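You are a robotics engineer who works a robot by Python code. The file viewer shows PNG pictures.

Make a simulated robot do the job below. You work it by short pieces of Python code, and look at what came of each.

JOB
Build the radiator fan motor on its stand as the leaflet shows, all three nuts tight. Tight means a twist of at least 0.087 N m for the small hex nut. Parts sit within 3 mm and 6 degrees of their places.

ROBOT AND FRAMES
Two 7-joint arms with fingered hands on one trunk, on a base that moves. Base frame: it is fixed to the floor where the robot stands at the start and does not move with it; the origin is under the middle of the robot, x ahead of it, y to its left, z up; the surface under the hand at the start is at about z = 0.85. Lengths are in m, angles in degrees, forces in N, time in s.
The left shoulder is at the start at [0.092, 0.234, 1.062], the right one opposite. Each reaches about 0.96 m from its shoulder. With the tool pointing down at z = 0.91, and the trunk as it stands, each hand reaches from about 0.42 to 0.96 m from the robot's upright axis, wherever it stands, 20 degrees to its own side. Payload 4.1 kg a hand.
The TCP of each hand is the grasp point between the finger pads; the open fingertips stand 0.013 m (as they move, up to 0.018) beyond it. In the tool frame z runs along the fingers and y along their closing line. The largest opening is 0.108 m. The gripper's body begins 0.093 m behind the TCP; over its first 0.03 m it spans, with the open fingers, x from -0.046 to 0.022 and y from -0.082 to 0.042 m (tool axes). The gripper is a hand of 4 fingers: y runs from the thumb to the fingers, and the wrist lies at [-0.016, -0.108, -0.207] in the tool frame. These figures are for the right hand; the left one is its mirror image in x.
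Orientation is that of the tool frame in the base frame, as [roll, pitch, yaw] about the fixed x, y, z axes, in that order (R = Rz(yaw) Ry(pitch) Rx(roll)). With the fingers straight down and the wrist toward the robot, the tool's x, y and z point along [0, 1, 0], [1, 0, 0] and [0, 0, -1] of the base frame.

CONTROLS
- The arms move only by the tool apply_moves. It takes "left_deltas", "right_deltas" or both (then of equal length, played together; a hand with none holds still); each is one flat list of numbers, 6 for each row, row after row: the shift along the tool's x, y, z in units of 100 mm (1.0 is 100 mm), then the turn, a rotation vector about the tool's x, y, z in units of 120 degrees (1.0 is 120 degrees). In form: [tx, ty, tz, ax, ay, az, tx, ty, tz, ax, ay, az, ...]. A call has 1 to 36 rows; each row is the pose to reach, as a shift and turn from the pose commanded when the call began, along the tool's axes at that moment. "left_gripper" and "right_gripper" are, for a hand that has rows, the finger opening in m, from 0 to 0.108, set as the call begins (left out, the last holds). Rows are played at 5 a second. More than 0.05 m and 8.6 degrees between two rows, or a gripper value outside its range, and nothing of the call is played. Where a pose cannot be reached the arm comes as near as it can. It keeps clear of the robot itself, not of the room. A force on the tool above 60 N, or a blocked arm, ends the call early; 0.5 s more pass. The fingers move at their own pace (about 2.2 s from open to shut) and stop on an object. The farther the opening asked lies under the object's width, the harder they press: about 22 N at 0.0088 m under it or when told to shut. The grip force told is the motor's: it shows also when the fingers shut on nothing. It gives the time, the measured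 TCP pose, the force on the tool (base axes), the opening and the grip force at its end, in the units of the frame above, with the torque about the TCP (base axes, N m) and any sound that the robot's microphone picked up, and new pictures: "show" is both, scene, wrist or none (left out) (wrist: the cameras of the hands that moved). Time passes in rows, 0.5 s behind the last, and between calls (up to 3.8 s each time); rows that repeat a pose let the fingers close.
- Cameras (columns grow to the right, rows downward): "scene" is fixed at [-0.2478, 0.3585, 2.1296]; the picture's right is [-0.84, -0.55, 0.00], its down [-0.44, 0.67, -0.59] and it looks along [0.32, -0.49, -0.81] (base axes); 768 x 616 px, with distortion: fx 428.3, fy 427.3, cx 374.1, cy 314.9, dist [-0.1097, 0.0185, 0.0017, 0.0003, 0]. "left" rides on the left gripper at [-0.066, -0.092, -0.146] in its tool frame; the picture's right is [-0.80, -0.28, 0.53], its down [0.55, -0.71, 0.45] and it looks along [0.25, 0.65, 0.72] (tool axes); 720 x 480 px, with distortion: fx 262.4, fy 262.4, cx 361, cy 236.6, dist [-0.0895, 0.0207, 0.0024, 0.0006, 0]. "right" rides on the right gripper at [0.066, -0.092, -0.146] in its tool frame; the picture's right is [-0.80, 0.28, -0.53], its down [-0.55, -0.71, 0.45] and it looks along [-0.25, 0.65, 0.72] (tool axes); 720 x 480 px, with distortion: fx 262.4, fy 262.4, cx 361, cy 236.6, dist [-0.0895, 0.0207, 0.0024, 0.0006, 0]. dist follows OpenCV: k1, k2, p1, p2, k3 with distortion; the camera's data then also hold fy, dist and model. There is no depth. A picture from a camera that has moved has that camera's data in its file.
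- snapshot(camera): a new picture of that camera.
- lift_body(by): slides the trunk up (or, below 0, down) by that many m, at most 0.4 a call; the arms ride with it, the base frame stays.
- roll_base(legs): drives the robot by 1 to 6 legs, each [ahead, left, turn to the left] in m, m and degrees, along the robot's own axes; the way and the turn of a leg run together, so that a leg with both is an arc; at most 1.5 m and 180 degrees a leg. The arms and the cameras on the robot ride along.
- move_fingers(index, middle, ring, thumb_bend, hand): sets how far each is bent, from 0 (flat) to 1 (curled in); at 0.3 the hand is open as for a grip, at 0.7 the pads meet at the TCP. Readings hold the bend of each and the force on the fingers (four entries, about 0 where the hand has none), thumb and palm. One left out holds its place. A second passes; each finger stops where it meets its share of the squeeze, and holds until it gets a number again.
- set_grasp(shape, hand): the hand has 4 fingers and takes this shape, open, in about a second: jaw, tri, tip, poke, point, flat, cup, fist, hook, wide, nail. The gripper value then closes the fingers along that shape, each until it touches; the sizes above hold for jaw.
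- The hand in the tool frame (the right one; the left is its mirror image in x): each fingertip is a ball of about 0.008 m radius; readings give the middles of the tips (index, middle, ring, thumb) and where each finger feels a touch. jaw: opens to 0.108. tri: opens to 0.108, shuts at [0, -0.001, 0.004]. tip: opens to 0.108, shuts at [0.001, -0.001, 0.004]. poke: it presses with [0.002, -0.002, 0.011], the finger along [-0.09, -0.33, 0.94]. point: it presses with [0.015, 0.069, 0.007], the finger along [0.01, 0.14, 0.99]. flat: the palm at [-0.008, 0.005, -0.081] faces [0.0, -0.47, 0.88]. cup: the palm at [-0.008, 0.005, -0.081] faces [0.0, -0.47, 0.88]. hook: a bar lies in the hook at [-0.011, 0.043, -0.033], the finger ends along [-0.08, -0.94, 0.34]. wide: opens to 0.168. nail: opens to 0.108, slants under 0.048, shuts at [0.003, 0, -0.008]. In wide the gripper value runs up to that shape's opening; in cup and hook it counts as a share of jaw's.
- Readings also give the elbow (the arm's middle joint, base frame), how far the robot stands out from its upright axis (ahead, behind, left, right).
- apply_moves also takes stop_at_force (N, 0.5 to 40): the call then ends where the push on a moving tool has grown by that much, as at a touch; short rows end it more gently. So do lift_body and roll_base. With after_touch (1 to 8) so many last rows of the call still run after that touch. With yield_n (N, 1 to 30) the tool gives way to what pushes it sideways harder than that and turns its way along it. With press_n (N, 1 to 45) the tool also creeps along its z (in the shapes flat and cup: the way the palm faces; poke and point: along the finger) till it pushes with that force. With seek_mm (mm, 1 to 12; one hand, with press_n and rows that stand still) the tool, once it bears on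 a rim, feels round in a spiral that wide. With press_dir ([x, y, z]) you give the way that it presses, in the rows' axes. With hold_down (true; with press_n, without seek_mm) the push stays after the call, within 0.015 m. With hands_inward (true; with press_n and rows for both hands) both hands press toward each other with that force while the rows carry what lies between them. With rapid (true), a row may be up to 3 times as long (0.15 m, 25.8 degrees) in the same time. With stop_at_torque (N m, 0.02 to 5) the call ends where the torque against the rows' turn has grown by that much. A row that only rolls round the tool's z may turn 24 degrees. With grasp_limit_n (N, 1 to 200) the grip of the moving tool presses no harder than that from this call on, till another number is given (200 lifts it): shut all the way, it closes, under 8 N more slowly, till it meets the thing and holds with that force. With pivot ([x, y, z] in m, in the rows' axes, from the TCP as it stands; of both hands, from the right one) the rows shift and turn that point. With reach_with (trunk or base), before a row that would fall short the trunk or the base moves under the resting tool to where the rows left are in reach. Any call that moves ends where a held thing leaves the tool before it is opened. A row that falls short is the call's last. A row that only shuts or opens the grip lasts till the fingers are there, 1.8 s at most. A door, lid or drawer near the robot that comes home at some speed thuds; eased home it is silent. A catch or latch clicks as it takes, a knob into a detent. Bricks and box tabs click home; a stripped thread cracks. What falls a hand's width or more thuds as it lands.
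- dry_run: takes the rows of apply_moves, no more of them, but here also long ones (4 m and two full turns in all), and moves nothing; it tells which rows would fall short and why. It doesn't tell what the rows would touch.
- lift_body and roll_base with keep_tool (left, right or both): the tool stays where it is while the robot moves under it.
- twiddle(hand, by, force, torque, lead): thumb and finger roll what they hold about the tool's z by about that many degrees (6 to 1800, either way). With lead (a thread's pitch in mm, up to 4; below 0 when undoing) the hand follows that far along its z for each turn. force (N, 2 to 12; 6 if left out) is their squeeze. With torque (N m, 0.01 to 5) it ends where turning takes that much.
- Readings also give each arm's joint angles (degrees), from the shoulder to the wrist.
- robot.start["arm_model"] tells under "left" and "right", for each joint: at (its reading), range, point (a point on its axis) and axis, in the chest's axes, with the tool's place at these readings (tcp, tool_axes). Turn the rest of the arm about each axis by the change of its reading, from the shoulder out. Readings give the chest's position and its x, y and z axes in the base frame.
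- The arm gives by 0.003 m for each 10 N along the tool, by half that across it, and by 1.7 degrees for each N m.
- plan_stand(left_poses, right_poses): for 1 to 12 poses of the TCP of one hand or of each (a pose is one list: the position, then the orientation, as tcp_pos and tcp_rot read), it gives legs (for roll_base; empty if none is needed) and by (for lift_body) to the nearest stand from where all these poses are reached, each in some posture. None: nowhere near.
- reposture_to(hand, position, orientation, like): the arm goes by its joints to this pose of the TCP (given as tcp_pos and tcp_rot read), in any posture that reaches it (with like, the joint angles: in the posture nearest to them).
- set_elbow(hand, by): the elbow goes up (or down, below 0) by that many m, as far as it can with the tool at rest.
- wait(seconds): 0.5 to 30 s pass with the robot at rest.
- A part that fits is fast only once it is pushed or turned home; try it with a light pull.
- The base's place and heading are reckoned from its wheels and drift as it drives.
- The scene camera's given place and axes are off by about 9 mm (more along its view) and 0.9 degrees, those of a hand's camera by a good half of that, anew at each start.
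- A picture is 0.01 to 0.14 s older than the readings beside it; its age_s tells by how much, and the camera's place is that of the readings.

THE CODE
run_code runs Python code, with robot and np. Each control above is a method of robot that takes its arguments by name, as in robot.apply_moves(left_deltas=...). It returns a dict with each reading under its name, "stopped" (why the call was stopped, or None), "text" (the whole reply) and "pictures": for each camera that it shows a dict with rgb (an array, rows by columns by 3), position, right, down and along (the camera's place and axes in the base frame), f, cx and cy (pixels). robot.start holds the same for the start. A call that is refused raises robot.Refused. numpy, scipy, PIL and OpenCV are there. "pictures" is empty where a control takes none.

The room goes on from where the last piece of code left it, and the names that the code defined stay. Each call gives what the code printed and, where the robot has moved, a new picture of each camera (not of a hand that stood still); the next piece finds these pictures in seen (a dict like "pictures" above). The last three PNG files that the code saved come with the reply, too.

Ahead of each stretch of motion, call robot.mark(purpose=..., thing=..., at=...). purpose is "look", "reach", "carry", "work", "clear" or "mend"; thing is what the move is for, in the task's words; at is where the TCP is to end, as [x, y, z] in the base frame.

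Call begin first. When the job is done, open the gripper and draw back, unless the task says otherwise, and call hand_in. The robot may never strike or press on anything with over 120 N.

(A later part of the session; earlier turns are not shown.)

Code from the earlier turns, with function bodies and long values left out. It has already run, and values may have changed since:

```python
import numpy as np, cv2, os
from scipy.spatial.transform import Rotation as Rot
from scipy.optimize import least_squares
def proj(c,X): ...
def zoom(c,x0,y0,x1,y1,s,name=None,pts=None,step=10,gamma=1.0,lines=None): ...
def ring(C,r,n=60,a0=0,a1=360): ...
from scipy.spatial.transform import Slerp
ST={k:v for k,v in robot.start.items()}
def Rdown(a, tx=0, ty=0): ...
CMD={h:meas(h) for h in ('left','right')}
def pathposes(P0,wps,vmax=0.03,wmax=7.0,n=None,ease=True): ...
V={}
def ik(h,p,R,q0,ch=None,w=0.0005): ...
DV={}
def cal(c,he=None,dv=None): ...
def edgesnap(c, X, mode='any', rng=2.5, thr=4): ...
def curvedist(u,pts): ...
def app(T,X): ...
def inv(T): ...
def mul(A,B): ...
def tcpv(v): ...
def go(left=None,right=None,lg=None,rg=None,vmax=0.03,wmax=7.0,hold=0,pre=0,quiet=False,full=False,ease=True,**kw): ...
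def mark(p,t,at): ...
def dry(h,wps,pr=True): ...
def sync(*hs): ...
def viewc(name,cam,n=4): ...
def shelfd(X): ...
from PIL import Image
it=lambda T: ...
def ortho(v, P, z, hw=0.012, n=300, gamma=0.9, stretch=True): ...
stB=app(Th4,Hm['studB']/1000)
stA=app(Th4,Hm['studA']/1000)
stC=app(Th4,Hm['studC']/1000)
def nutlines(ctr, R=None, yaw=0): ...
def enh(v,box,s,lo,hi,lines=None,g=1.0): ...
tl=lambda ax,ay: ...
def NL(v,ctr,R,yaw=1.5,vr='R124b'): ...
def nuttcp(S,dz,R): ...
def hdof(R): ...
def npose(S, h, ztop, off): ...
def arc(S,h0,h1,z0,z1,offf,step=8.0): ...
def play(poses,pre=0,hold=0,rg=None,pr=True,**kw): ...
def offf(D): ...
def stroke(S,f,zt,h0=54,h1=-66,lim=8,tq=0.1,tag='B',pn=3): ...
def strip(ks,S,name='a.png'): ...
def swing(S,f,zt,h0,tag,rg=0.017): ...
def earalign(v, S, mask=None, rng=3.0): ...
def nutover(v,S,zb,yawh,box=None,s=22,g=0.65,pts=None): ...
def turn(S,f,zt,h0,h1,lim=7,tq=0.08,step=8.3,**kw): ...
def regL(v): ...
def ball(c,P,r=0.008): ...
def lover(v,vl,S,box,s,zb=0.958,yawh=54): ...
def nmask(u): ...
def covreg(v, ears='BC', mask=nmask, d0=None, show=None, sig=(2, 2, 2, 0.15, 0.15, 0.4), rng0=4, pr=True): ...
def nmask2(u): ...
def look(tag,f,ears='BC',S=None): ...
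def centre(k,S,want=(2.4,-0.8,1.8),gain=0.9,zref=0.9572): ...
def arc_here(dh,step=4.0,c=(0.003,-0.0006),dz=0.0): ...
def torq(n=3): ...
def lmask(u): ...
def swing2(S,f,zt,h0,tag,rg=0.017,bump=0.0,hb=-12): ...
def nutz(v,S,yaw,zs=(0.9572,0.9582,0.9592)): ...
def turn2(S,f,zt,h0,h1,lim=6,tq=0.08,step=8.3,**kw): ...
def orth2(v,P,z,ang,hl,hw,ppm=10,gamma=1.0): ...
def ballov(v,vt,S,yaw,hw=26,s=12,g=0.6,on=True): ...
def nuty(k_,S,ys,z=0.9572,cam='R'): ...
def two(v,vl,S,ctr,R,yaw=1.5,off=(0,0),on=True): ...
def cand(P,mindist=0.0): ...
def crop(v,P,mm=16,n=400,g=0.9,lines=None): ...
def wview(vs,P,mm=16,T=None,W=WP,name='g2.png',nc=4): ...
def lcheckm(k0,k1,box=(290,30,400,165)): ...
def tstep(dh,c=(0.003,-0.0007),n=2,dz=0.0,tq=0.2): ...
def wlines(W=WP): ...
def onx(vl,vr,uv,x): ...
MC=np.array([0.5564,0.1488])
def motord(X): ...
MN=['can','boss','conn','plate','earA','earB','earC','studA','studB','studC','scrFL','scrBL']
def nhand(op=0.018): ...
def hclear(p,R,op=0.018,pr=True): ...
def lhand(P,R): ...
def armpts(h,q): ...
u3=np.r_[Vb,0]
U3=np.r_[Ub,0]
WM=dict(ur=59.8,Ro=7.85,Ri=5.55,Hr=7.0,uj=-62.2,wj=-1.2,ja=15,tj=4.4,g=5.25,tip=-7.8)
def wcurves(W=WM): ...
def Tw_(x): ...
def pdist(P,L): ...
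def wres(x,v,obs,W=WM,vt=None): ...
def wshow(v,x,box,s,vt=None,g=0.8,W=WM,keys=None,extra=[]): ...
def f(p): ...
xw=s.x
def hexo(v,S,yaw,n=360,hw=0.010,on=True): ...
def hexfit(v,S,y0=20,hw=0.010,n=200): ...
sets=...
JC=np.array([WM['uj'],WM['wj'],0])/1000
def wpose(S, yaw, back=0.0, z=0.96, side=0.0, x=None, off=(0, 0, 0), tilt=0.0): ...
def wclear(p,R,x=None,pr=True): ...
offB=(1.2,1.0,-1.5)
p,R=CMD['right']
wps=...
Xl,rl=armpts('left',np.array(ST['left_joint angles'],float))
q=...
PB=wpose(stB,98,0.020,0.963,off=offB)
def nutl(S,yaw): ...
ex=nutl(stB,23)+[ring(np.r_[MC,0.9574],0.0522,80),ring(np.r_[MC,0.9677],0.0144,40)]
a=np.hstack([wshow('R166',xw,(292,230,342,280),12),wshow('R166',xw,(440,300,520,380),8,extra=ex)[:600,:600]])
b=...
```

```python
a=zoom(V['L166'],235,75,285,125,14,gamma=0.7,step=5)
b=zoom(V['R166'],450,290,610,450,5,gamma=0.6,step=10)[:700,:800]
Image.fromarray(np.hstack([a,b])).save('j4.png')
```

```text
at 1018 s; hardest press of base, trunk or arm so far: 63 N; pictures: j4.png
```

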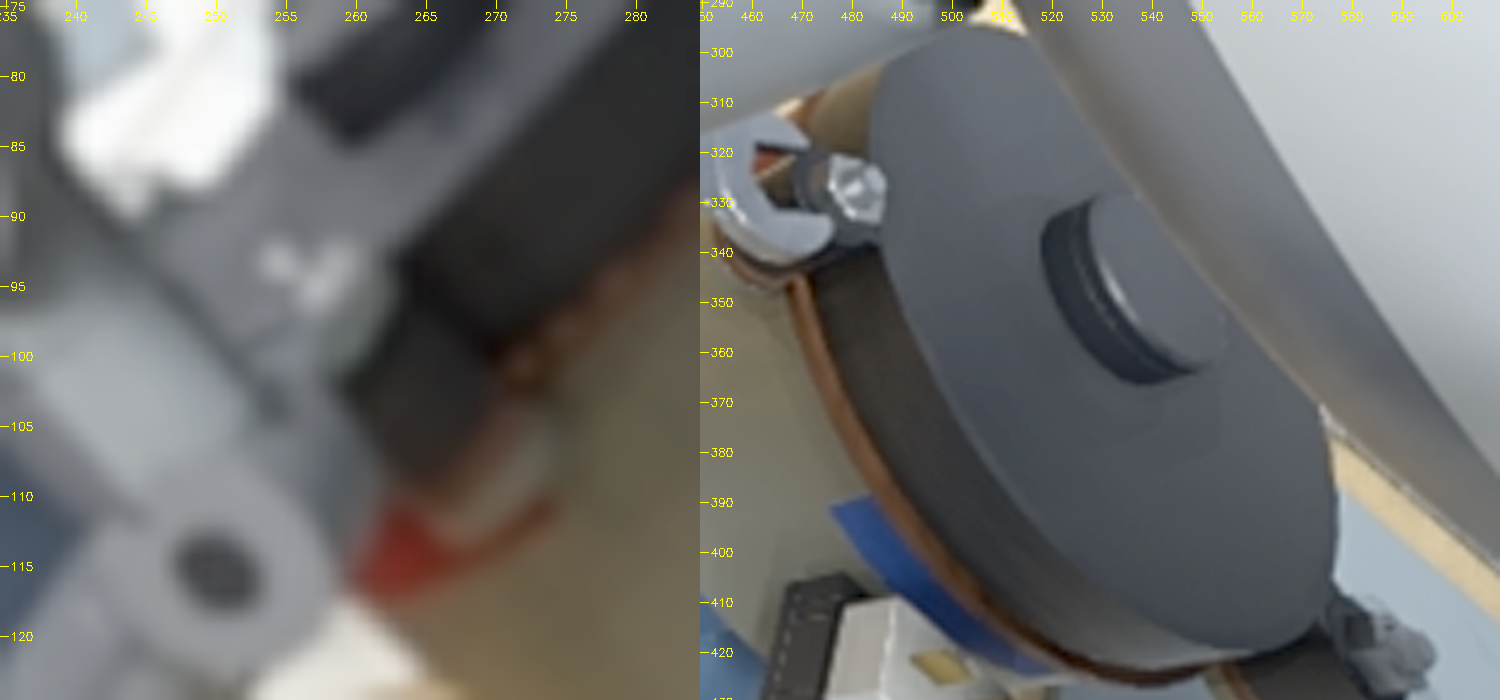

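```python
def hmask(u):
    poly=np.array([(358,262),(372,225),(400,190),(440,150),(720,150),(720,480),(665,480),(625,420),(576,375),(552,348),(530,318),(514,293),(500,296),(442,324),(432,345),(400,342),(382,362),(344,354),(342,335),(351,312),(351,296),(354,288),(354,278)],np.int32)
    return np.array([cv2.pointPolygonTest(poly,(float(a),float(b)),True)<-2 for a,b in u],bool)
def reg3(v,S,pn=None,d0=None,x=None,sig=(2,2,1.2,0.2,0.2,0.3),rng0=3.5,wn=1/0.25):
    d0=np.array(DV[v] if d0 is None else d0,float);DV[v]=d0.copy()
    C={'rim':ring(np.r_[MC,0.9572],0.0520,240),'bt':ring(np.r_[MC,0.9675],0.0142,80),'bb':ring(np.r_[MC,0.9578],0.0144,80)}
    for it in range(4):
        c=cal(v);O=[];T=mul(tcpv(v),Tw_(xw if x is None else x));Wc_=wcurves();hw=cv2.convexHull(np.vstack([proj(c,app(T,Wc_[k])) for k in ('jo','job','hn','hf')]).astype(np.float32))
        for k,X in C.items():
            if k!='rim':
                d=c['position'][:2]-MC;X=X[((X[:,:2]-MC)@d)>0.2*0.014*np.linalg.norm(d)];X=X[np.argsort(np.arctan2(np.cross(d,X[:,:2]-MC),(X[:,:2]-MC)@d))]
            u=edgesnap(c,X,'any',rng0 if it<2 else 1.3,6)
            if len(u)==0: continue
            ok=hmask(u)&np.array([cv2.pointPolygonTest(hw,(float(a),float(b)),True)<-2 for a,b in u])
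            for S_ in (stA,stB,stC): ok&=np.linalg.norm(u-proj(c,S_-[0,0,0.006]),axis=1)>12
            if ok.sum()>3: O.append((X,u[ok],1.0 if k=='rim' else 0.6))
        def f(p,det=False):
            c=cal(V[v],None,p);o=[]
            for X,u,w in O:
                e=curvedist(proj(c,X),u)
                if det: print('n%d %.2f/%.2f'%(len(e),e.mean(),e.std()),end='; ')
                e=e/0.3;o.append(w*min(1,np.sqrt(25/len(e)))*np.sign(e)*np.sqrt(2*np.log1p(e*e/2)))
            if pn is not None:
                e=proj(c,np.r_[S[:2],0.9622])-pn;o.append(e*wn)
                if det: print('nut',np.round(e,2),end=' ')
            return np.r_[np.concatenate(o),(p-d0)/np.array(sig)]
        s=least_squares(f,DV[v]);DV[v]=s.x
    f(s.x,True);print('\n',v,np.round(s.x,2),'true z %.4f meas %.4f'%(tcpv(v)[0][2],V[v]['read'][0][2]));return O
def jrel(v,S,x=None):
    T=mul(tcpv(v),Tw_(xw if x is None else x));J=app(T,JC);e=Rot.from_matrix(T[1]).as_euler('ZYX',degrees=True);s=np.radians(e[0]+195);d=np.array([np.cos(s),np.sin(s)]);n=np.array([-d[1],d[0]])
    o=dict(back=(S[:2]-J[:2])@d*1000,side=(J[:2]-S[:2])@n*1000,h=(J[2]-0.9572)*1000,yaw=e[0],pitch=-e[1],roll=e[2]);print({k:round(float(a),2) for k,a in o.items()});return o
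O=reg3('R166',stB,None,np.r_[offB,0,0,0]);jrel('R166',stB);print(proj(cal('R166'),np.r_[stB[:2],0.9622]))
O=reg3('R166',stB,np.array([480.9,327.4]),np.r_[offB,0,0,0]);jrel('R166',stB)
ex=nutl(stB,23)+nutl(stA,21)+[o[0] for o in O]
Image.fromarray(np.hstack([wshow('R166',xw,(450,305,500,355),15,extra=ex,keys=['jn','jf','jv']),wshow('R166',xw,(450,290,600,440),5,extra=ex,keys=[],g=0.6)])).save('j5.png')
```

```text
n101 -0.00/0.28; n32 0.13/0.27; n35 0.46/0.21; 
 R166 [-0.1  -0.63 -0.74  0.08 -0.37 -0.12] true z 0.9614 meas 0.9626
{'back': 19.04, 'side': -2.05, 'h': 6.54, 'yaw': 97.88, 'pitch': 0.03, 'roll': -0.38}
[480.28   327.1971]
n101 0.05/0.26; n32 0.17/0.32; n35 0.51/0.27; nut [-0.41  0.01] 
 R166 [-0.04 -0.26 -0.62  0.05 -0.35 -0.2 ] true z 0.9615 meas 0.9626
{'back': 19.39, 'side': -1.98, 'h': 6.7, 'yaw': 97.8, 'pitch': -0.0, 'roll': -0.35}
at 1018 s; hardest press of base, trunk or arm so far: 63 N; pictures: j5.png
```

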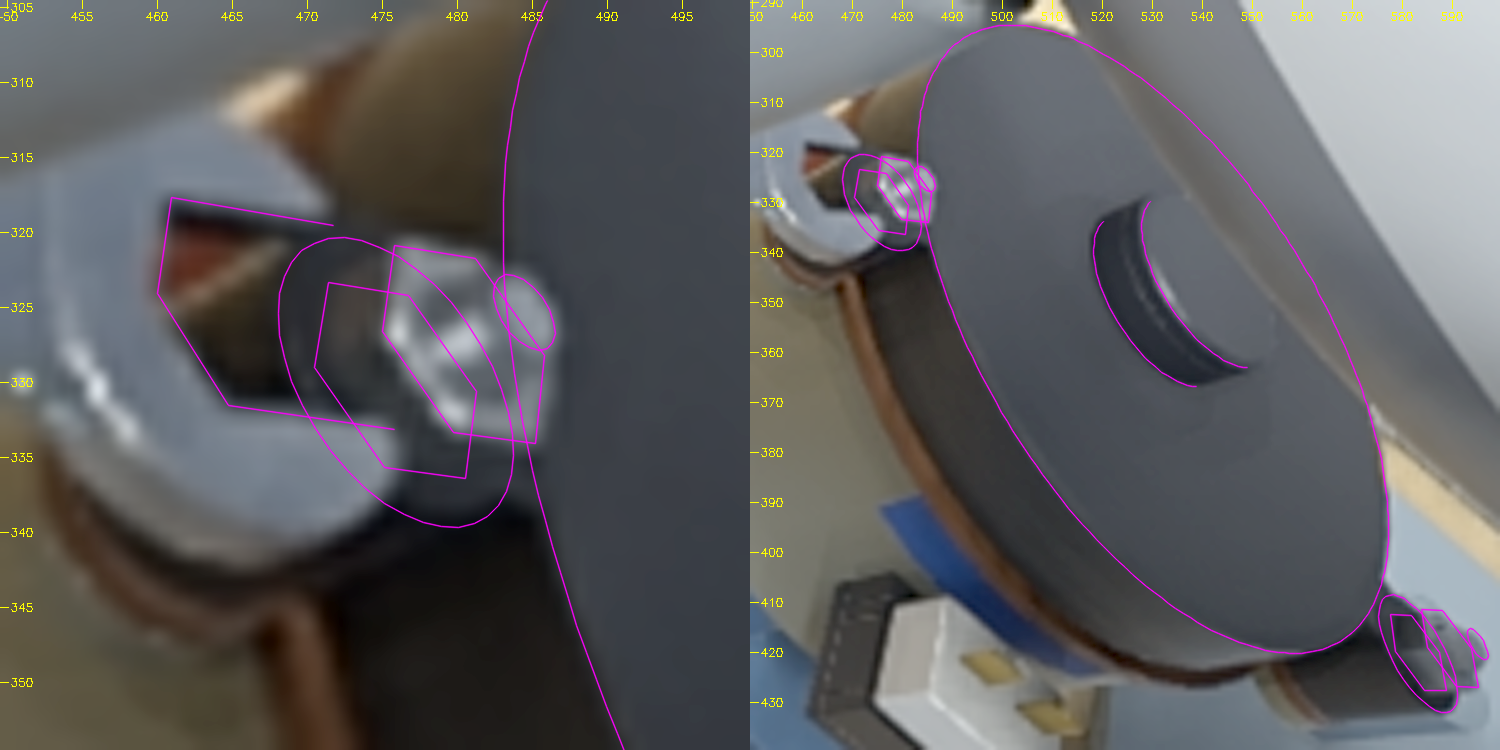

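```python
def wmove(v,S,yaw,back,h,side=0.0,x=None):
    # command that brings the wrench, as seen in view v, to the wanted place
    Pt=wpose(S,yaw,back/1000,0.9572+h/1000,side/1000,x=x);t=tcpv(v);c=V[v]['tcp'];dR=Pt[1]@t[1].T
    J0=app(mul(t,Tw_(xw if x is None else x)),JC);Jt=app(mul(Pt,Tw_(xw if x is None else x)),JC);jt=app(Tw_(xw if x is None else x),JC)
    Rn=dR@c[1];return app(c,jt)+(Jt-J0)-Rn@jt,Rn
NV=[166]
def wlook(S,yaw,pn=None,name=None,x=None,reg=True):
    NV[0]+=1;v='R%d'%NV[0];pv='R%d'%(NV[0]-1);viewc(v,'right',16);viewc('L%d'%NV[0],'left',8);DV[v]=DV[pv].copy();DV['L%d'%NV[0]]=DV['L166'].copy()
    if reg: reg3(v,S,pn,x=x,sig=(1.5,1.5,0.8,0.2,0.2,0.3),rng0=2.5)
    jrel(v,S,x);wpic(v,S,yaw,name,x);return v
def wpic(v,S,yaw,name=None,x=None):
    ex=nutl(S,yaw)
    Image.fromarray(np.vstack([np.hstack([zoom(V[v],448,303,493,348,15,gamma=0.7,step=5),wshow(v,xw if x is None else x,(448,303,493,348),15,extra=ex,keys=['jn','jf','jv','jo'],g=0.7),wshow(v,xw if x is None else x,(290,232,335,277),15,keys=['ro','ri','rb'])])])).save(name or 'w%s.png'%v)
mark('work','wrench: slide its jaws onto the first nut',wpose(stB,98,0)[0])
P=wmove('R166',stB,98,12.5,3.4);r=go(right=[P],vmax=0.003,hold=2,stop_at_force=2)
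v=wlook(stB,23)
```

```text
t 1019.7 stopped: None
  > right joints allow a turn about the tool's z of: [280.0, -110.0]
  > hardest press of base, trunk or arm so far: 63 N
  > stops so far: 1
right [0.5244, 0.2978, 0.9585] [174.4, -10.0, 96.5] F [-0.6, -0.2, -1.3] T [-0.01, 0.02, 0.0] open 0.0026 grip 4.9
   meas-cmd mm [-0.5 -0.2 -0.4] deg [-0.05 -0.25 -0.13] meanF [-0.48, 0.42, -0.37] touch [[0.0001, 0.0063, -0.001], None, None, [0.0004, -0.0037, -0.0026]]
n101 0.00/0.32; n34 0.11/0.22; n35 0.45/0.19; 
 R167 [ 0.41  0.22 -0.91  0.18 -0.78 -0.15] true z 0.9580 meas 0.9585
{'back': 12.75, 'side': 0.67, 'h': 3.04, 'yaw': 98.05, 'pitch': 0.07, 'roll': -0.45}
at 1020 s; hardest press of base, trunk or arm so far: 63 N; pictures: scene, right
```

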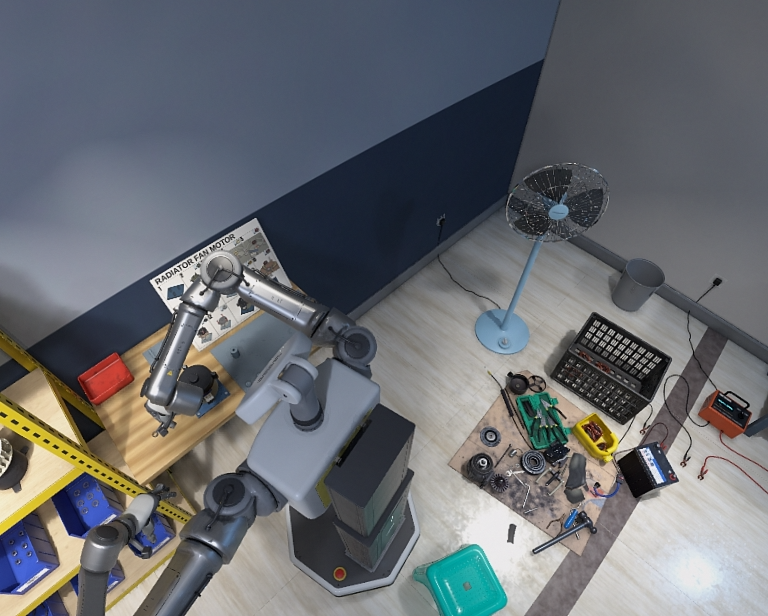

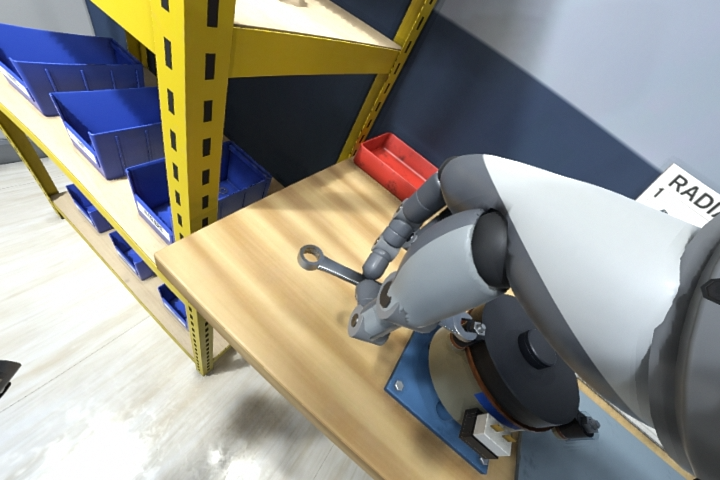

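```python
def wpic(v,S,yaw,name=None,x=None):
    ex=nutl(S,yaw);x=xw if x is None else x
    Image.fromarray(np.hstack([zoom(V[v],450,305,490,345,16,gamma=0.7,step=5),wshow(v,x,(450,305,490,345),16,extra=ex,keys=['jn','jf','jv','jo'],g=0.7),wshow(v,x,(292,235,332,275),16,keys=['ro','ri','rb'])])).save(name or 'w%s.png'%v)
wpic('R167',stB,23,'j6.png')
```

```text
at 1020 s; hardest press of base, trunk or arm so far: 63 N; pictures: j6.png
```

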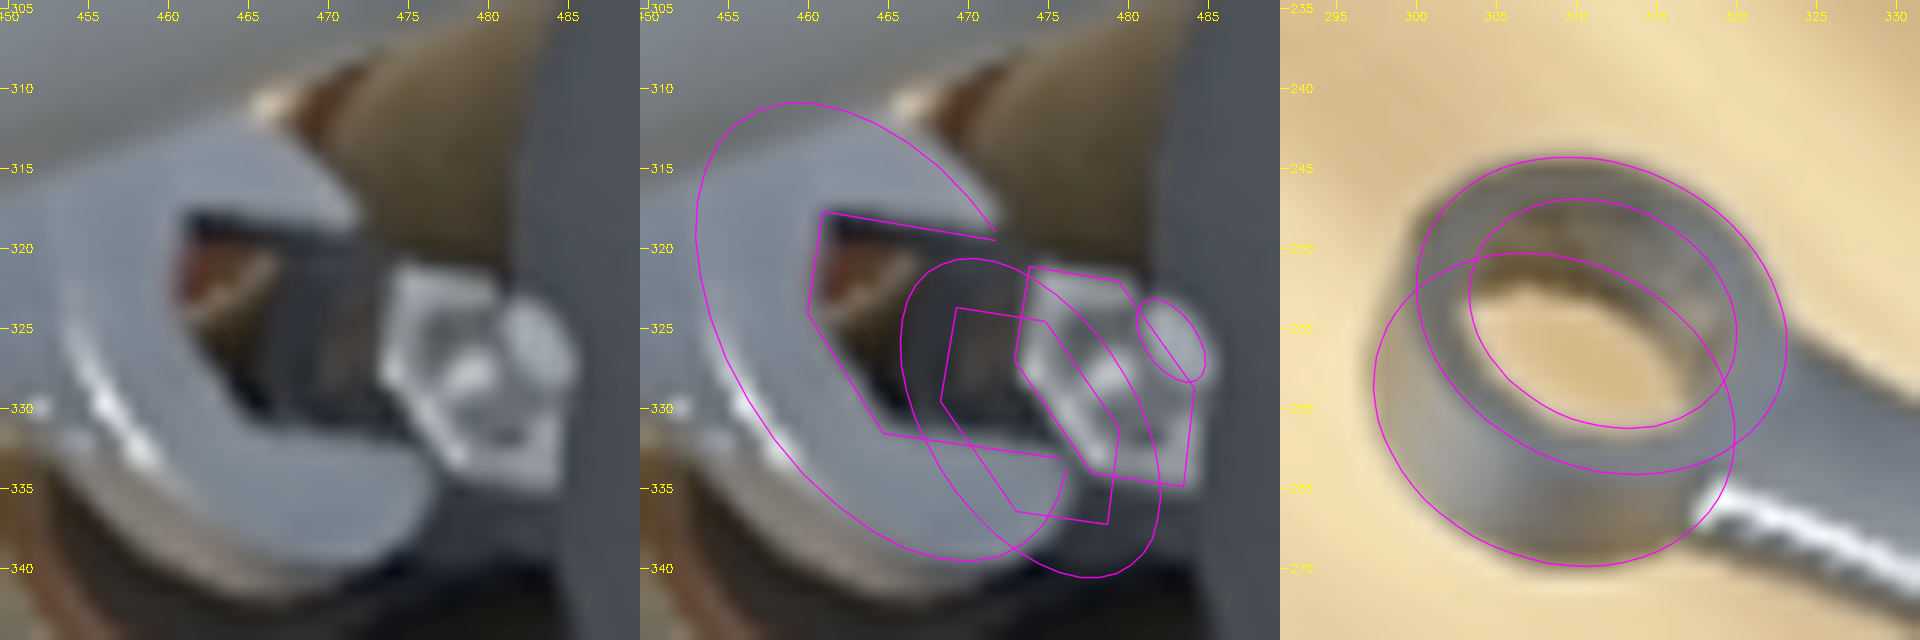

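```python
PIN_W=app(Tw_(xw),np.array([0.018,0,0]))*1000
def wfit(v,x0,S=None,rng=1.8,pr=True,far=True):
    x=np.array(x0,float);C=wcurves()
    seg=lambda X,a,b,n=12:X[0]+(X[1]-X[0])*np.linspace(a,b,n)[:,None]
    CC={'ro':np.vstack([C['ro'][35:],C['ro'][1:2]]),'ri':C['ri'],'jn':seg(C['jn'],0.15,0.92),'jf':seg(C['jf'],0.15,0.92),'jv1':seg(C['jv'][:2],0.15,0.85),'jv2':seg(C['jv'][1:],0.15,0.85),'jo':C['jo'][:4],'job':C['job'][19:26],'rb':C['rb'][1:20]}
    for it in range(4):
        c=cal(v);T=mul(tcpv(v),Tw_(x));O={}
        for k,X in CC.items():
            u=edgesnap(c,app(T,X),'any',rng if it<2 else 1.0,6)
            if len(u) and S is not None and k[0]=='j':
                hn=cv2.convexHull(np.vstack([proj(c,L) for L in nutlines(np.r_[S[:2],0.9622],Rdown(0),0)[:1]]).astype(np.float32));u=u[np.array([cv2.pointPolygonTest(hn,(float(a),float(b)),True)<-1.5 for a,b in u])]
            if len(u): u=u[hmask(u)|(k[0]=='r')]
            if len(u)>2: O[k]=u
        def f(p,det=False):
            T=mul(tcpv(v),Tw_(p));o=[]
            for k,u in O.items():
                e=pdist(u,np.array(proj(c,app(T,CC[k]))))
                if det: print('%s n%d %.2f/%.2f'%(k,len(e),e.mean(),e.std()),end='; ')
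                e=e/0.3;o.append(min(1,np.sqrt(8/len(e)))*np.sign(e)*np.sqrt(2*np.log1p(e*e/2)))
            return np.r_[np.concatenate(o),(app(Tw_(p),np.array([0.018,0,0]))*1000-PIN_W)/[1.0,0.5,0.4],(p[3]-x0[3])/2]
        x=least_squares(f,x).x
    if pr: f(x,True);print('\n wrench',np.round(x,2),'jaw',np.round(app(Tw_(x),JC)*1000,2))
    return x
for v in ('R165','R166','R167'): x_=wfit(v,xw,stB if v!='R165' else None)
jrel('R167',stB,x_);wpic('R167',stB,23,'j7.png',x_)
```

```text
ro n27 0.20/0.22; ri n58 -0.08/0.34; jn n12 0.11/0.07; jf n10 -0.00/0.14; jv1 n12 -0.02/0.18; jv2 n7 0.01/0.11; jo n3 0.24/0.26; job n6 0.22/0.12; rb n15 0.27/0.17; 
 wrench [-15.89   1.98  -5.36   4.4   -9.45  -2.51] jaw [-77.27   6.28 -15.39]
ro n24 0.19/0.16; ri n44 -0.15/0.29; jn n12 0.24/0.08; jf n12 -0.08/0.14; jv1 n12 -0.03/0.09; jv2 n12 -0.00/0.11; jo n3 0.21/0.08; job n7 0.40/0.25; rb n19 0.15/0.14; 
 wrench [-16.03   2.03  -5.29   3.88  -9.64  -2.37] jaw [-77.38   6.14 -15.54]
ro n27 0.20/0.21; ri n37 0.01/0.21; jn n11 0.18/0.10; jf n12 -0.08/0.07; jv1 n12 0.05/0.09; jv2 n12 -0.06/0.05; jo n3 0.27/0.09; job n7 0.33/0.15; rb n19 0.14/0.19; 
 wrench [-15.9    2.03  -5.4    4.41 -10.19  -2.29] jaw [-77.16   6.12 -16.22]
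{'back': 13.02, 'side': 0.75, 'h': 3.7, 'yaw': 98.15, 'pitch': -0.17, 'roll': -1.88}
at 1020 s; hardest press of base, trunk or arm so far: 63 N; pictures: j7.png
```

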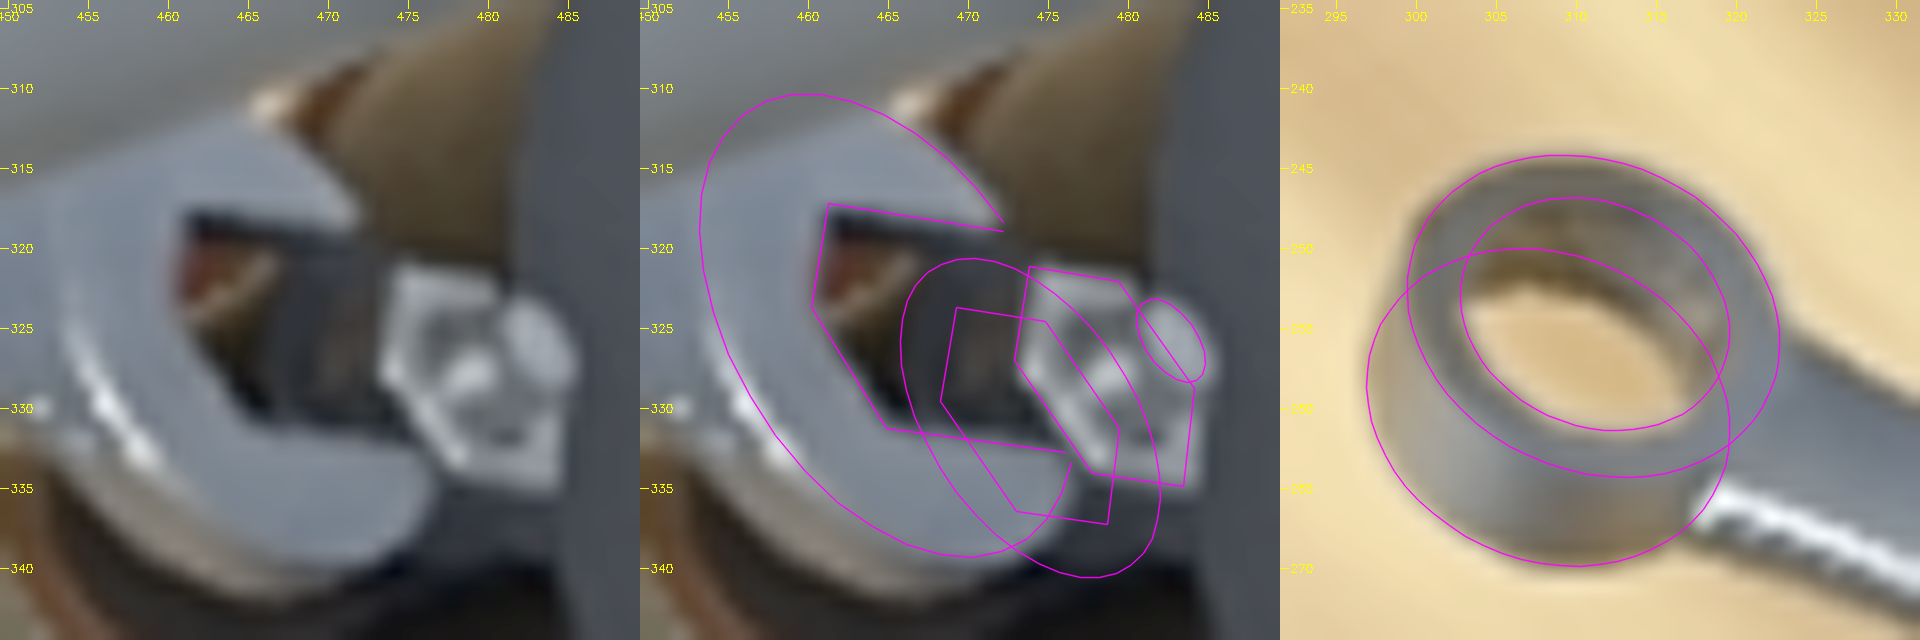

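```python
xw=x_.copy();xw[3]=4.8
P1=wmove('R167',stB,98,12.6,3.3,-0.05);P2=wmove('R167',stB,98,7.0,3.3,-0.05)
r=go(right=[P1,P2],vmax=0.0015,hold=2,stop_at_force=2.0,ease=False)
if r['stopped']: sync('right')
def wlook(S,yaw,pn=None,name=None):
    global xw
    NV[0]+=1;v='R%d'%NV[0];pv='R%d'%(NV[0]-1);viewc(v,'right',16);viewc('L%d'%NV[0],'left',8);DV[v]=DV[pv].copy();DV['L%d'%NV[0]]=DV['L166'].copy()
    reg3(v,S,pn,sig=(1.5,1.5,0.8,0.25,0.25,0.4),rng0=2.5);x=wfit(v,xw,S);XW[v]=x
    jrel(v,S,x);wpic(v,S,yaw,name,x);return v
XW={}
v=wlook(stB,23)
```

```text
t 1020.9 stopped: stopped in row 3 (right hand): the force on the tool changed by as much as was asked; the commanded pose now lies on the row's line, as far along as the tool got
  > right joints allow a turn about the tool's z of: [340.0, -60.0]
  > hardest press of base, trunk or arm so far: 63 N
  > stops so far: 1
  > stopped in row 3 (right hand): the force on the tool changed by as much as was asked; the commanded pose now lies on the row's line, as far along as the tool got
right [0.5253, 0.2945, 0.9593] [176.0, -10.0, 96.1] F [0.1, -0.5, -0.2] T [0.03, 0.0, -0.01] open 0.0026 grip 5.1
   meas-cmd mm [0. 0. 0.] deg [0. 0. 0.] meanF None touch [[0.0009, 0.0064, -0.0011], None, None, [0.0006, -0.0038, -0.0025]]
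n96 0.01/0.28; n33 0.04/0.21; n35 0.36/0.26; 
 R168 [ 1.18  1.05 -0.63  0.12 -1.09  0.03] true z 0.9581 meas 0.9593
ro n27 0.23/0.21; ri n35 -0.01/0.20; jn n12 0.10/0.11; jf n12 -0.11/0.07; jv1 n12 0.15/0.05; jv2 n12 -0.13/0.19; jo n3 0.37/0.09; job n6 0.26/0.05; rb n19 0.11/0.11; 
 wrench [-15.92   1.82  -5.49   3.59 -10.14  -1.81] jaw [-77.22   5.32 -16.31]
{'back': 12.07, 'side': -0.42, 'h': 3.7, 'yaw': 97.6, 'pitch': -0.03, 'roll': -1.46}
at 1021 s; hardest press of base, trunk or arm so far: 63 N; pictures: scene, wR168.png
```

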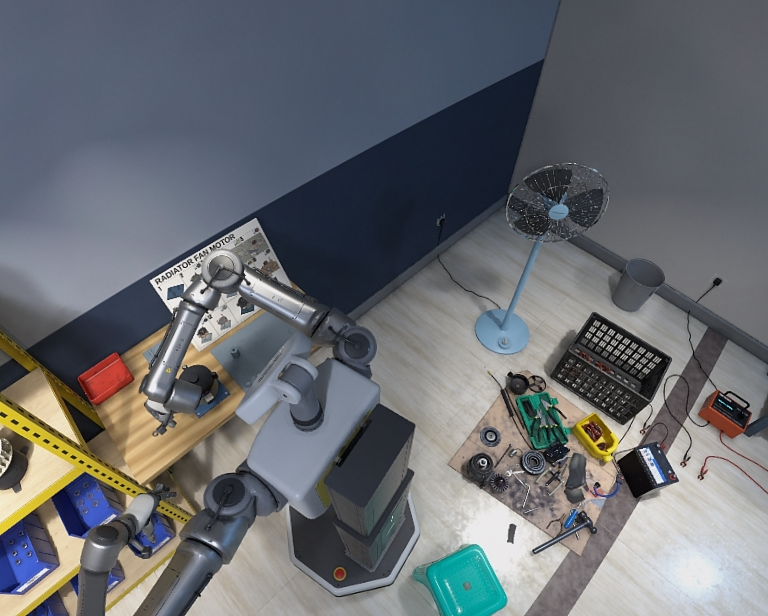

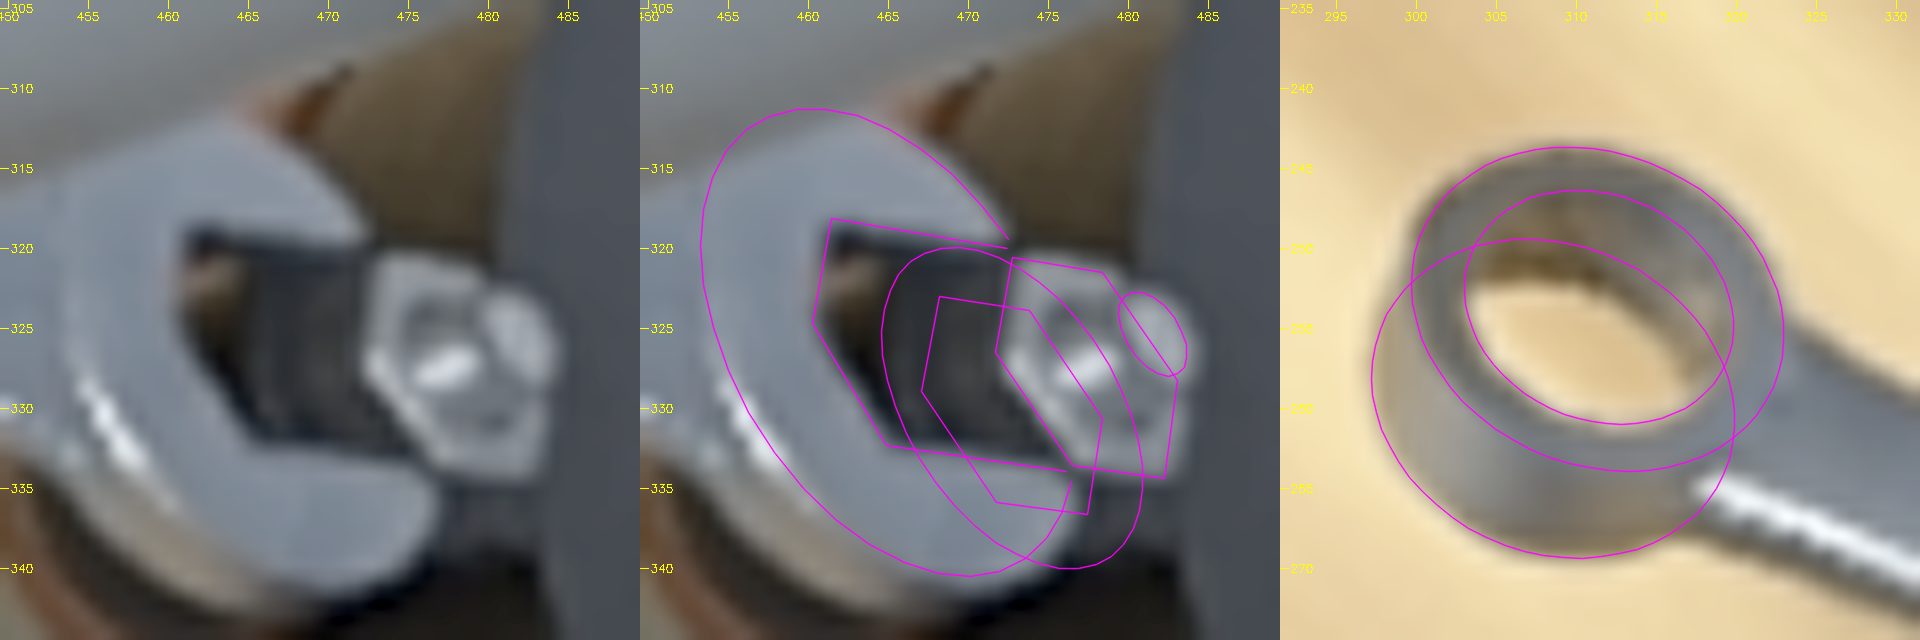

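```python
xw=XW[v].copy()
def wstep(fwd=0.0,side=0.0,up=0.0,yaw=98,hold=3,n=None,**kw):
    s=np.radians(yaw+195);d=np.array([np.cos(s),np.sin(s),0]);nn=np.array([-d[1],d[0],0]);p,R=CMD['right'];D=(fwd*d+side*nn+[0,0,up])/1000
    n=n or max(1,int(np.ceil(np.linalg.norm(D)/0.001)))
    r=play([(p+D*(i+1)/n,R) for i in range(n)],hold=hold,pr=False,**kw);F=np.array(r.get('right_mean force',r['right_force']))
    print('t %.1f push back %.2f side %.2f up %.2f'%(r['time_s'],-F@d,F@nn,F[2]),'T',r['right_wrist_torque'],'g',r['right_gripper_force'],'op',r['right_opening'],r['stopped'] or '',r.get('heard',''));return r
r=wstep(2.0,0.3,-0.3)
v=wlook(stB,23)
```

```text
t 1022.2 push back -0.19 side 0.30 up -0.27 T [-0.02, -0.02, -0.02] g 5.2 op 0.0028  
n79 0.03/0.27; n35 -0.01/0.23; n35 0.29/0.27; 
 R169 [ 0.93  0.51 -0.36  0.13 -1.13 -0.04] true z 0.9581 meas 0.9587
ro n26 0.20/0.15; ri n46 -0.05/0.22; jn n12 0.07/0.21; jf n10 -0.02/0.06; jv1 n12 0.12/0.14; jv2 n12 -0.01/0.06; job n7 0.09/0.32; rb n19 0.13/0.13; 
 wrench [-15.84   1.96  -5.62   3.69 -10.05  -1.63] jaw [-77.16   5.27 -16.35]
{'back': 9.76, 'side': -0.72, 'h': 3.71, 'yaw': 97.37, 'pitch': 0.08, 'roll': -1.4}
at 1022 s; hardest press of base, trunk or arm so far: 63 N; pictures: scene, wR169.png
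```

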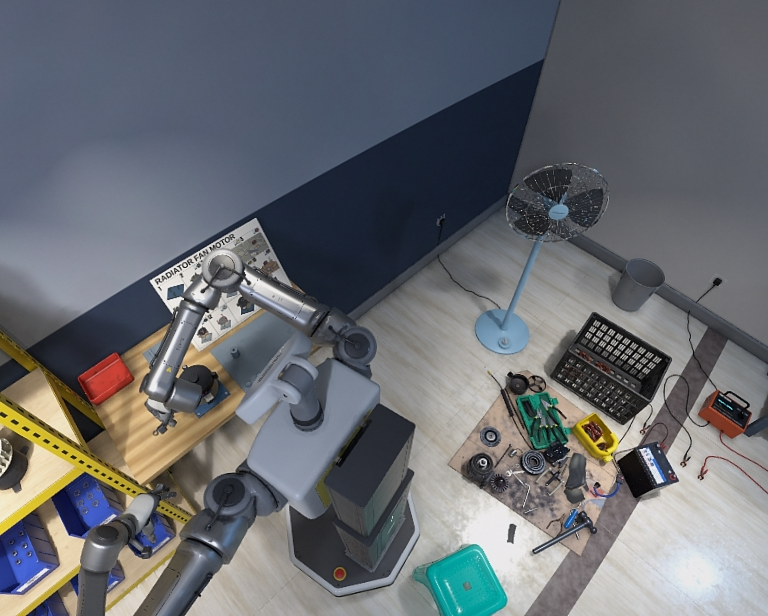

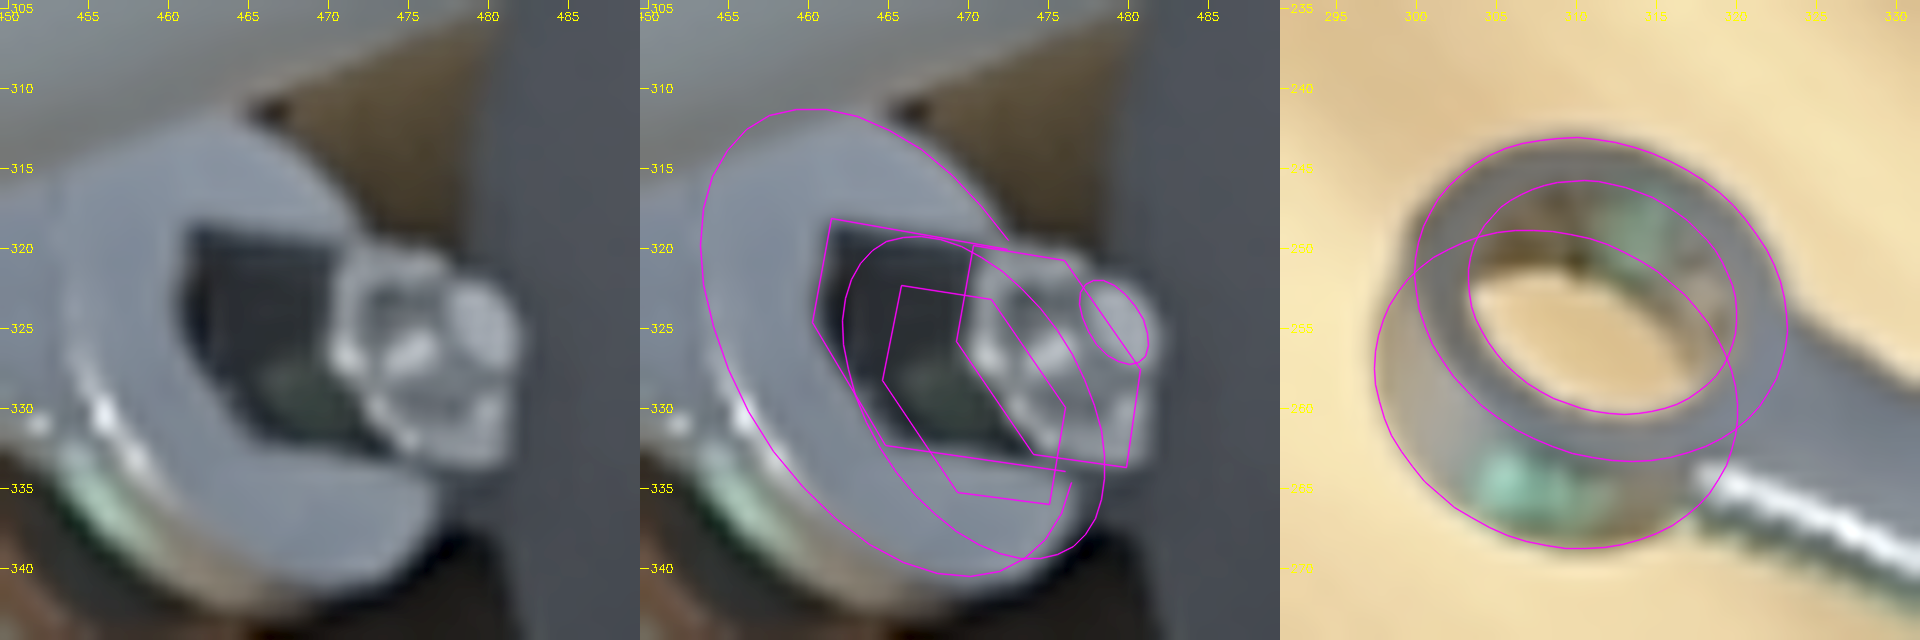

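```python
xw=XW[v].copy()
r=wstep(8.6,0.4,-0.7,n=6,stop_at_force=3)
v=wlook(stB,23)
```

```text
t 1024.2 push back 0.35 side -0.03 up 0.14 T [-0.03, 0.02, 0.01] g 5.5 op 0.0028  
n79 -0.00/0.27; n35 -0.12/0.30; n35 0.27/0.19; 
 R170 [ 0.69  0.87 -0.63  0.22 -1.11 -0.07] true z 0.9571 meas 0.9574
ro n27 0.13/0.20; ri n36 -0.14/0.23; jn n6 -0.14/0.30; jf n3 0.48/0.05; jo n3 0.08/0.05; job n6 0.21/0.22; rb n19 0.18/0.15; 
 wrench [-15.74   2.01  -5.83   1.89 -10.93  -1.66] jaw [-76.89   5.2  -17.57]
{'back': 1.69, 'side': -0.51, 'h': 3.85, 'yaw': 97.16, 'pitch': -0.73, 'roll': -3.15}
at 1024 s; hardest press of base, trunk or arm so far: 63 N; pictures: scene, right, wR170.png
```

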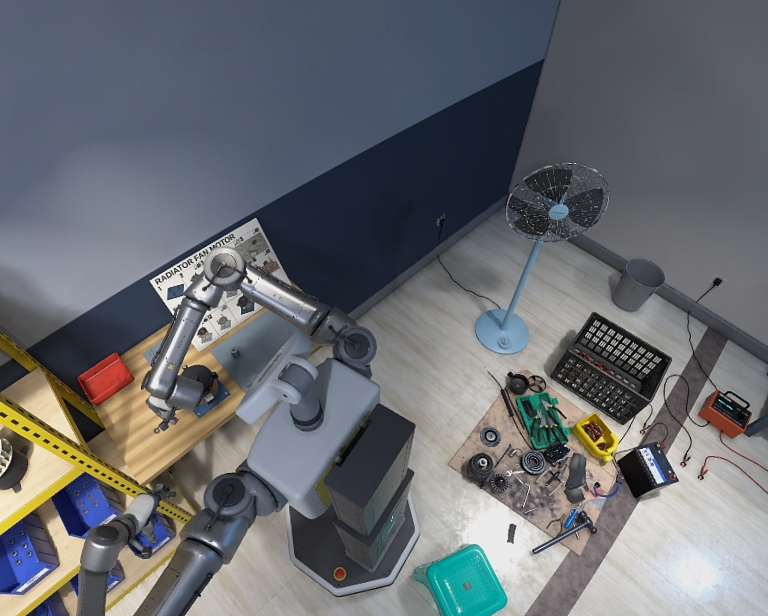

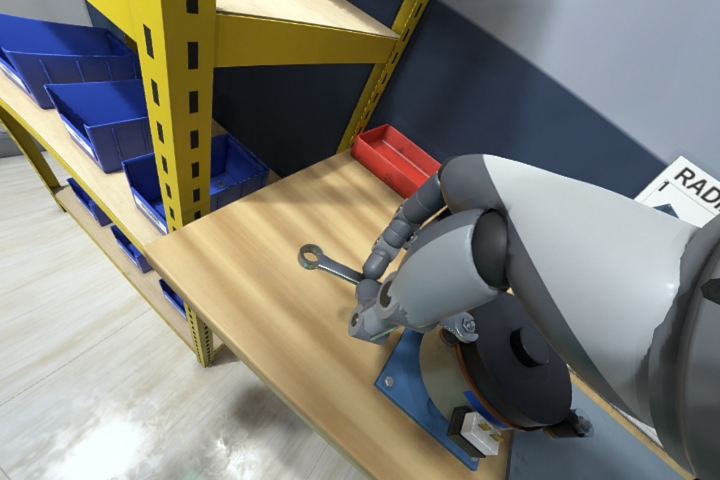

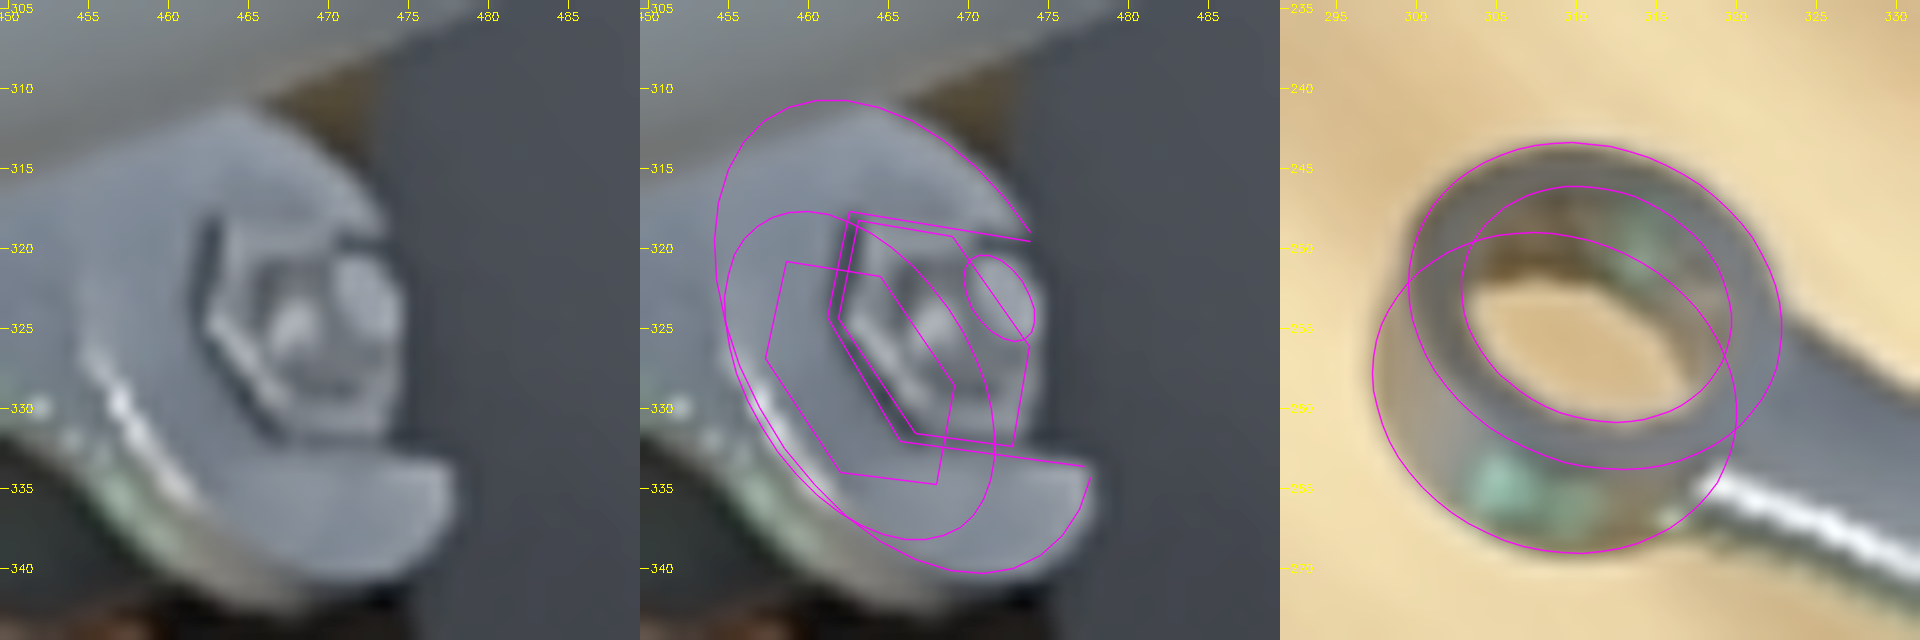

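```python
xw=XW[v].copy()
PV={}
def wpivot(v,S): PV['t']=app(inv(tcpv(v)),np.r_[S[:2],0.9597]);PV['a']=0.0;PV['log']=[];print('nut in tool',np.round(PV['t']*1000,1))
def wtorque(r):
    p,R=CMD['right'];rr=-(R@PV['t']);F=np.array(r.get('right_mean force',r['right_force']));return r['right_wrist_torque'][2],rr[0]*F[1]-rr[1]*F[0],F@(rr/np.linalg.norm(rr)),F[2]
def wturn(da,hold=3,step=1.2,fwd=0.0,**kw):
    p0,R0=CMD['right'];ax=p0+R0@PV['t'];n=int(np.ceil(abs(da)/step));out=[];d=(ax-p0)*[1,1,0];d/=np.linalg.norm(d)
    for s in np.arange(1,n+1)/n:
        Q=Rot.from_euler('z',da*s,degrees=True).as_matrix();out.append((ax+Q@(p0+d*fwd/1000*s-ax),Q@R0))
    r=play(out,hold=hold,pr=False,**kw);PV['t']=app(inv(CMD['right']),ax);PV['a']+=da;tz,tf,fr,fz=wtorque(r);PV['log'].append((PV['a'],tz,tf))
    print('t %.1f turned %.1f  Tz %.2f + rxF %.3f = %.3f | radial %.2f up %.2f g %.1f op %.4f'%(r['time_s'],PV['a'],tz,tf,tz+tf,fr,fz,r['right_gripper_force'],r['right_opening']),r['right_finger forces'][0],r['right_finger forces'][4],r['stopped'] or '',r.get('heard',''));return tz,tf,r
wpivot(v,stB)
mark('work','first hex nut: tighten it with the wrench',wpose(stB,85,0)[0])
tz,tf,r=wturn(-3.5,fwd=0.7)
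for i in range(4):
    if tf>0.05 or r['stopped']: break
    tz,tf,r=wturn(-1.5)
v=wlook(stB,23)
```

```text
nut in tool [-78.6   6.1 -16.4]
t 1025.5 turned -3.5  Tz 0.03 + rxF -0.026 = 0.004 | radial 2.56 up 0.54 g 7.3 op 0.0015 14.3 9.3  
t 1026.6 turned -5.0  Tz 0.02 + rxF -0.007 = 0.013 | radial 2.63 up 0.36 g 6.7 op 0.0015 13.6 9.2  
t 1027.9 turned -6.5  Tz -0.02 + rxF 0.009 = -0.011 | radial 2.75 up 0.19 g 5.3 op 0.0017 11.6 8.3  
t 1029.0 turned -8.0  Tz -0.04 + rxF 0.016 = -0.024 | radial 1.54 up 0.43 g 4.8 op 0.0017 10.9 8.0  
t 1030.2 turned -9.5  Tz -0.04 + rxF 0.050 = 0.010 | radial 0.95 up 0.52 g 5.1 op 0.0017 10.9 8.7  
n56 -0.01/0.22; n29 -0.20/0.18; n34 0.26/0.15; 
 R171 [ 0.71  1.54 -0.91  0.1  -0.96 -0.04] true z 0.9568 meas 0.9575
ro n26 0.08/0.21; ri n50 -0.19/0.24; jn n3 0.01/0.19; jf n4 0.22/0.38; jv2 n5 -0.15/0.05; jo n3 0.24/0.11; job n5 0.19/0.18; rb n19 0.14/0.17; 
 wrench [-15.54   2.1   -5.61   1.36 -11.18  -1.96] jaw [-76.61   5.56 -17.64]
{'back': 1.81, 'side': -0.03, 'h': 3.63, 'yaw': 87.91, 'pitch': -0.95, 'roll': -3.53}
at 1031 s; hardest press of base, trunk or arm so far: 63 N; pictures: scene, right, wR171.png
```

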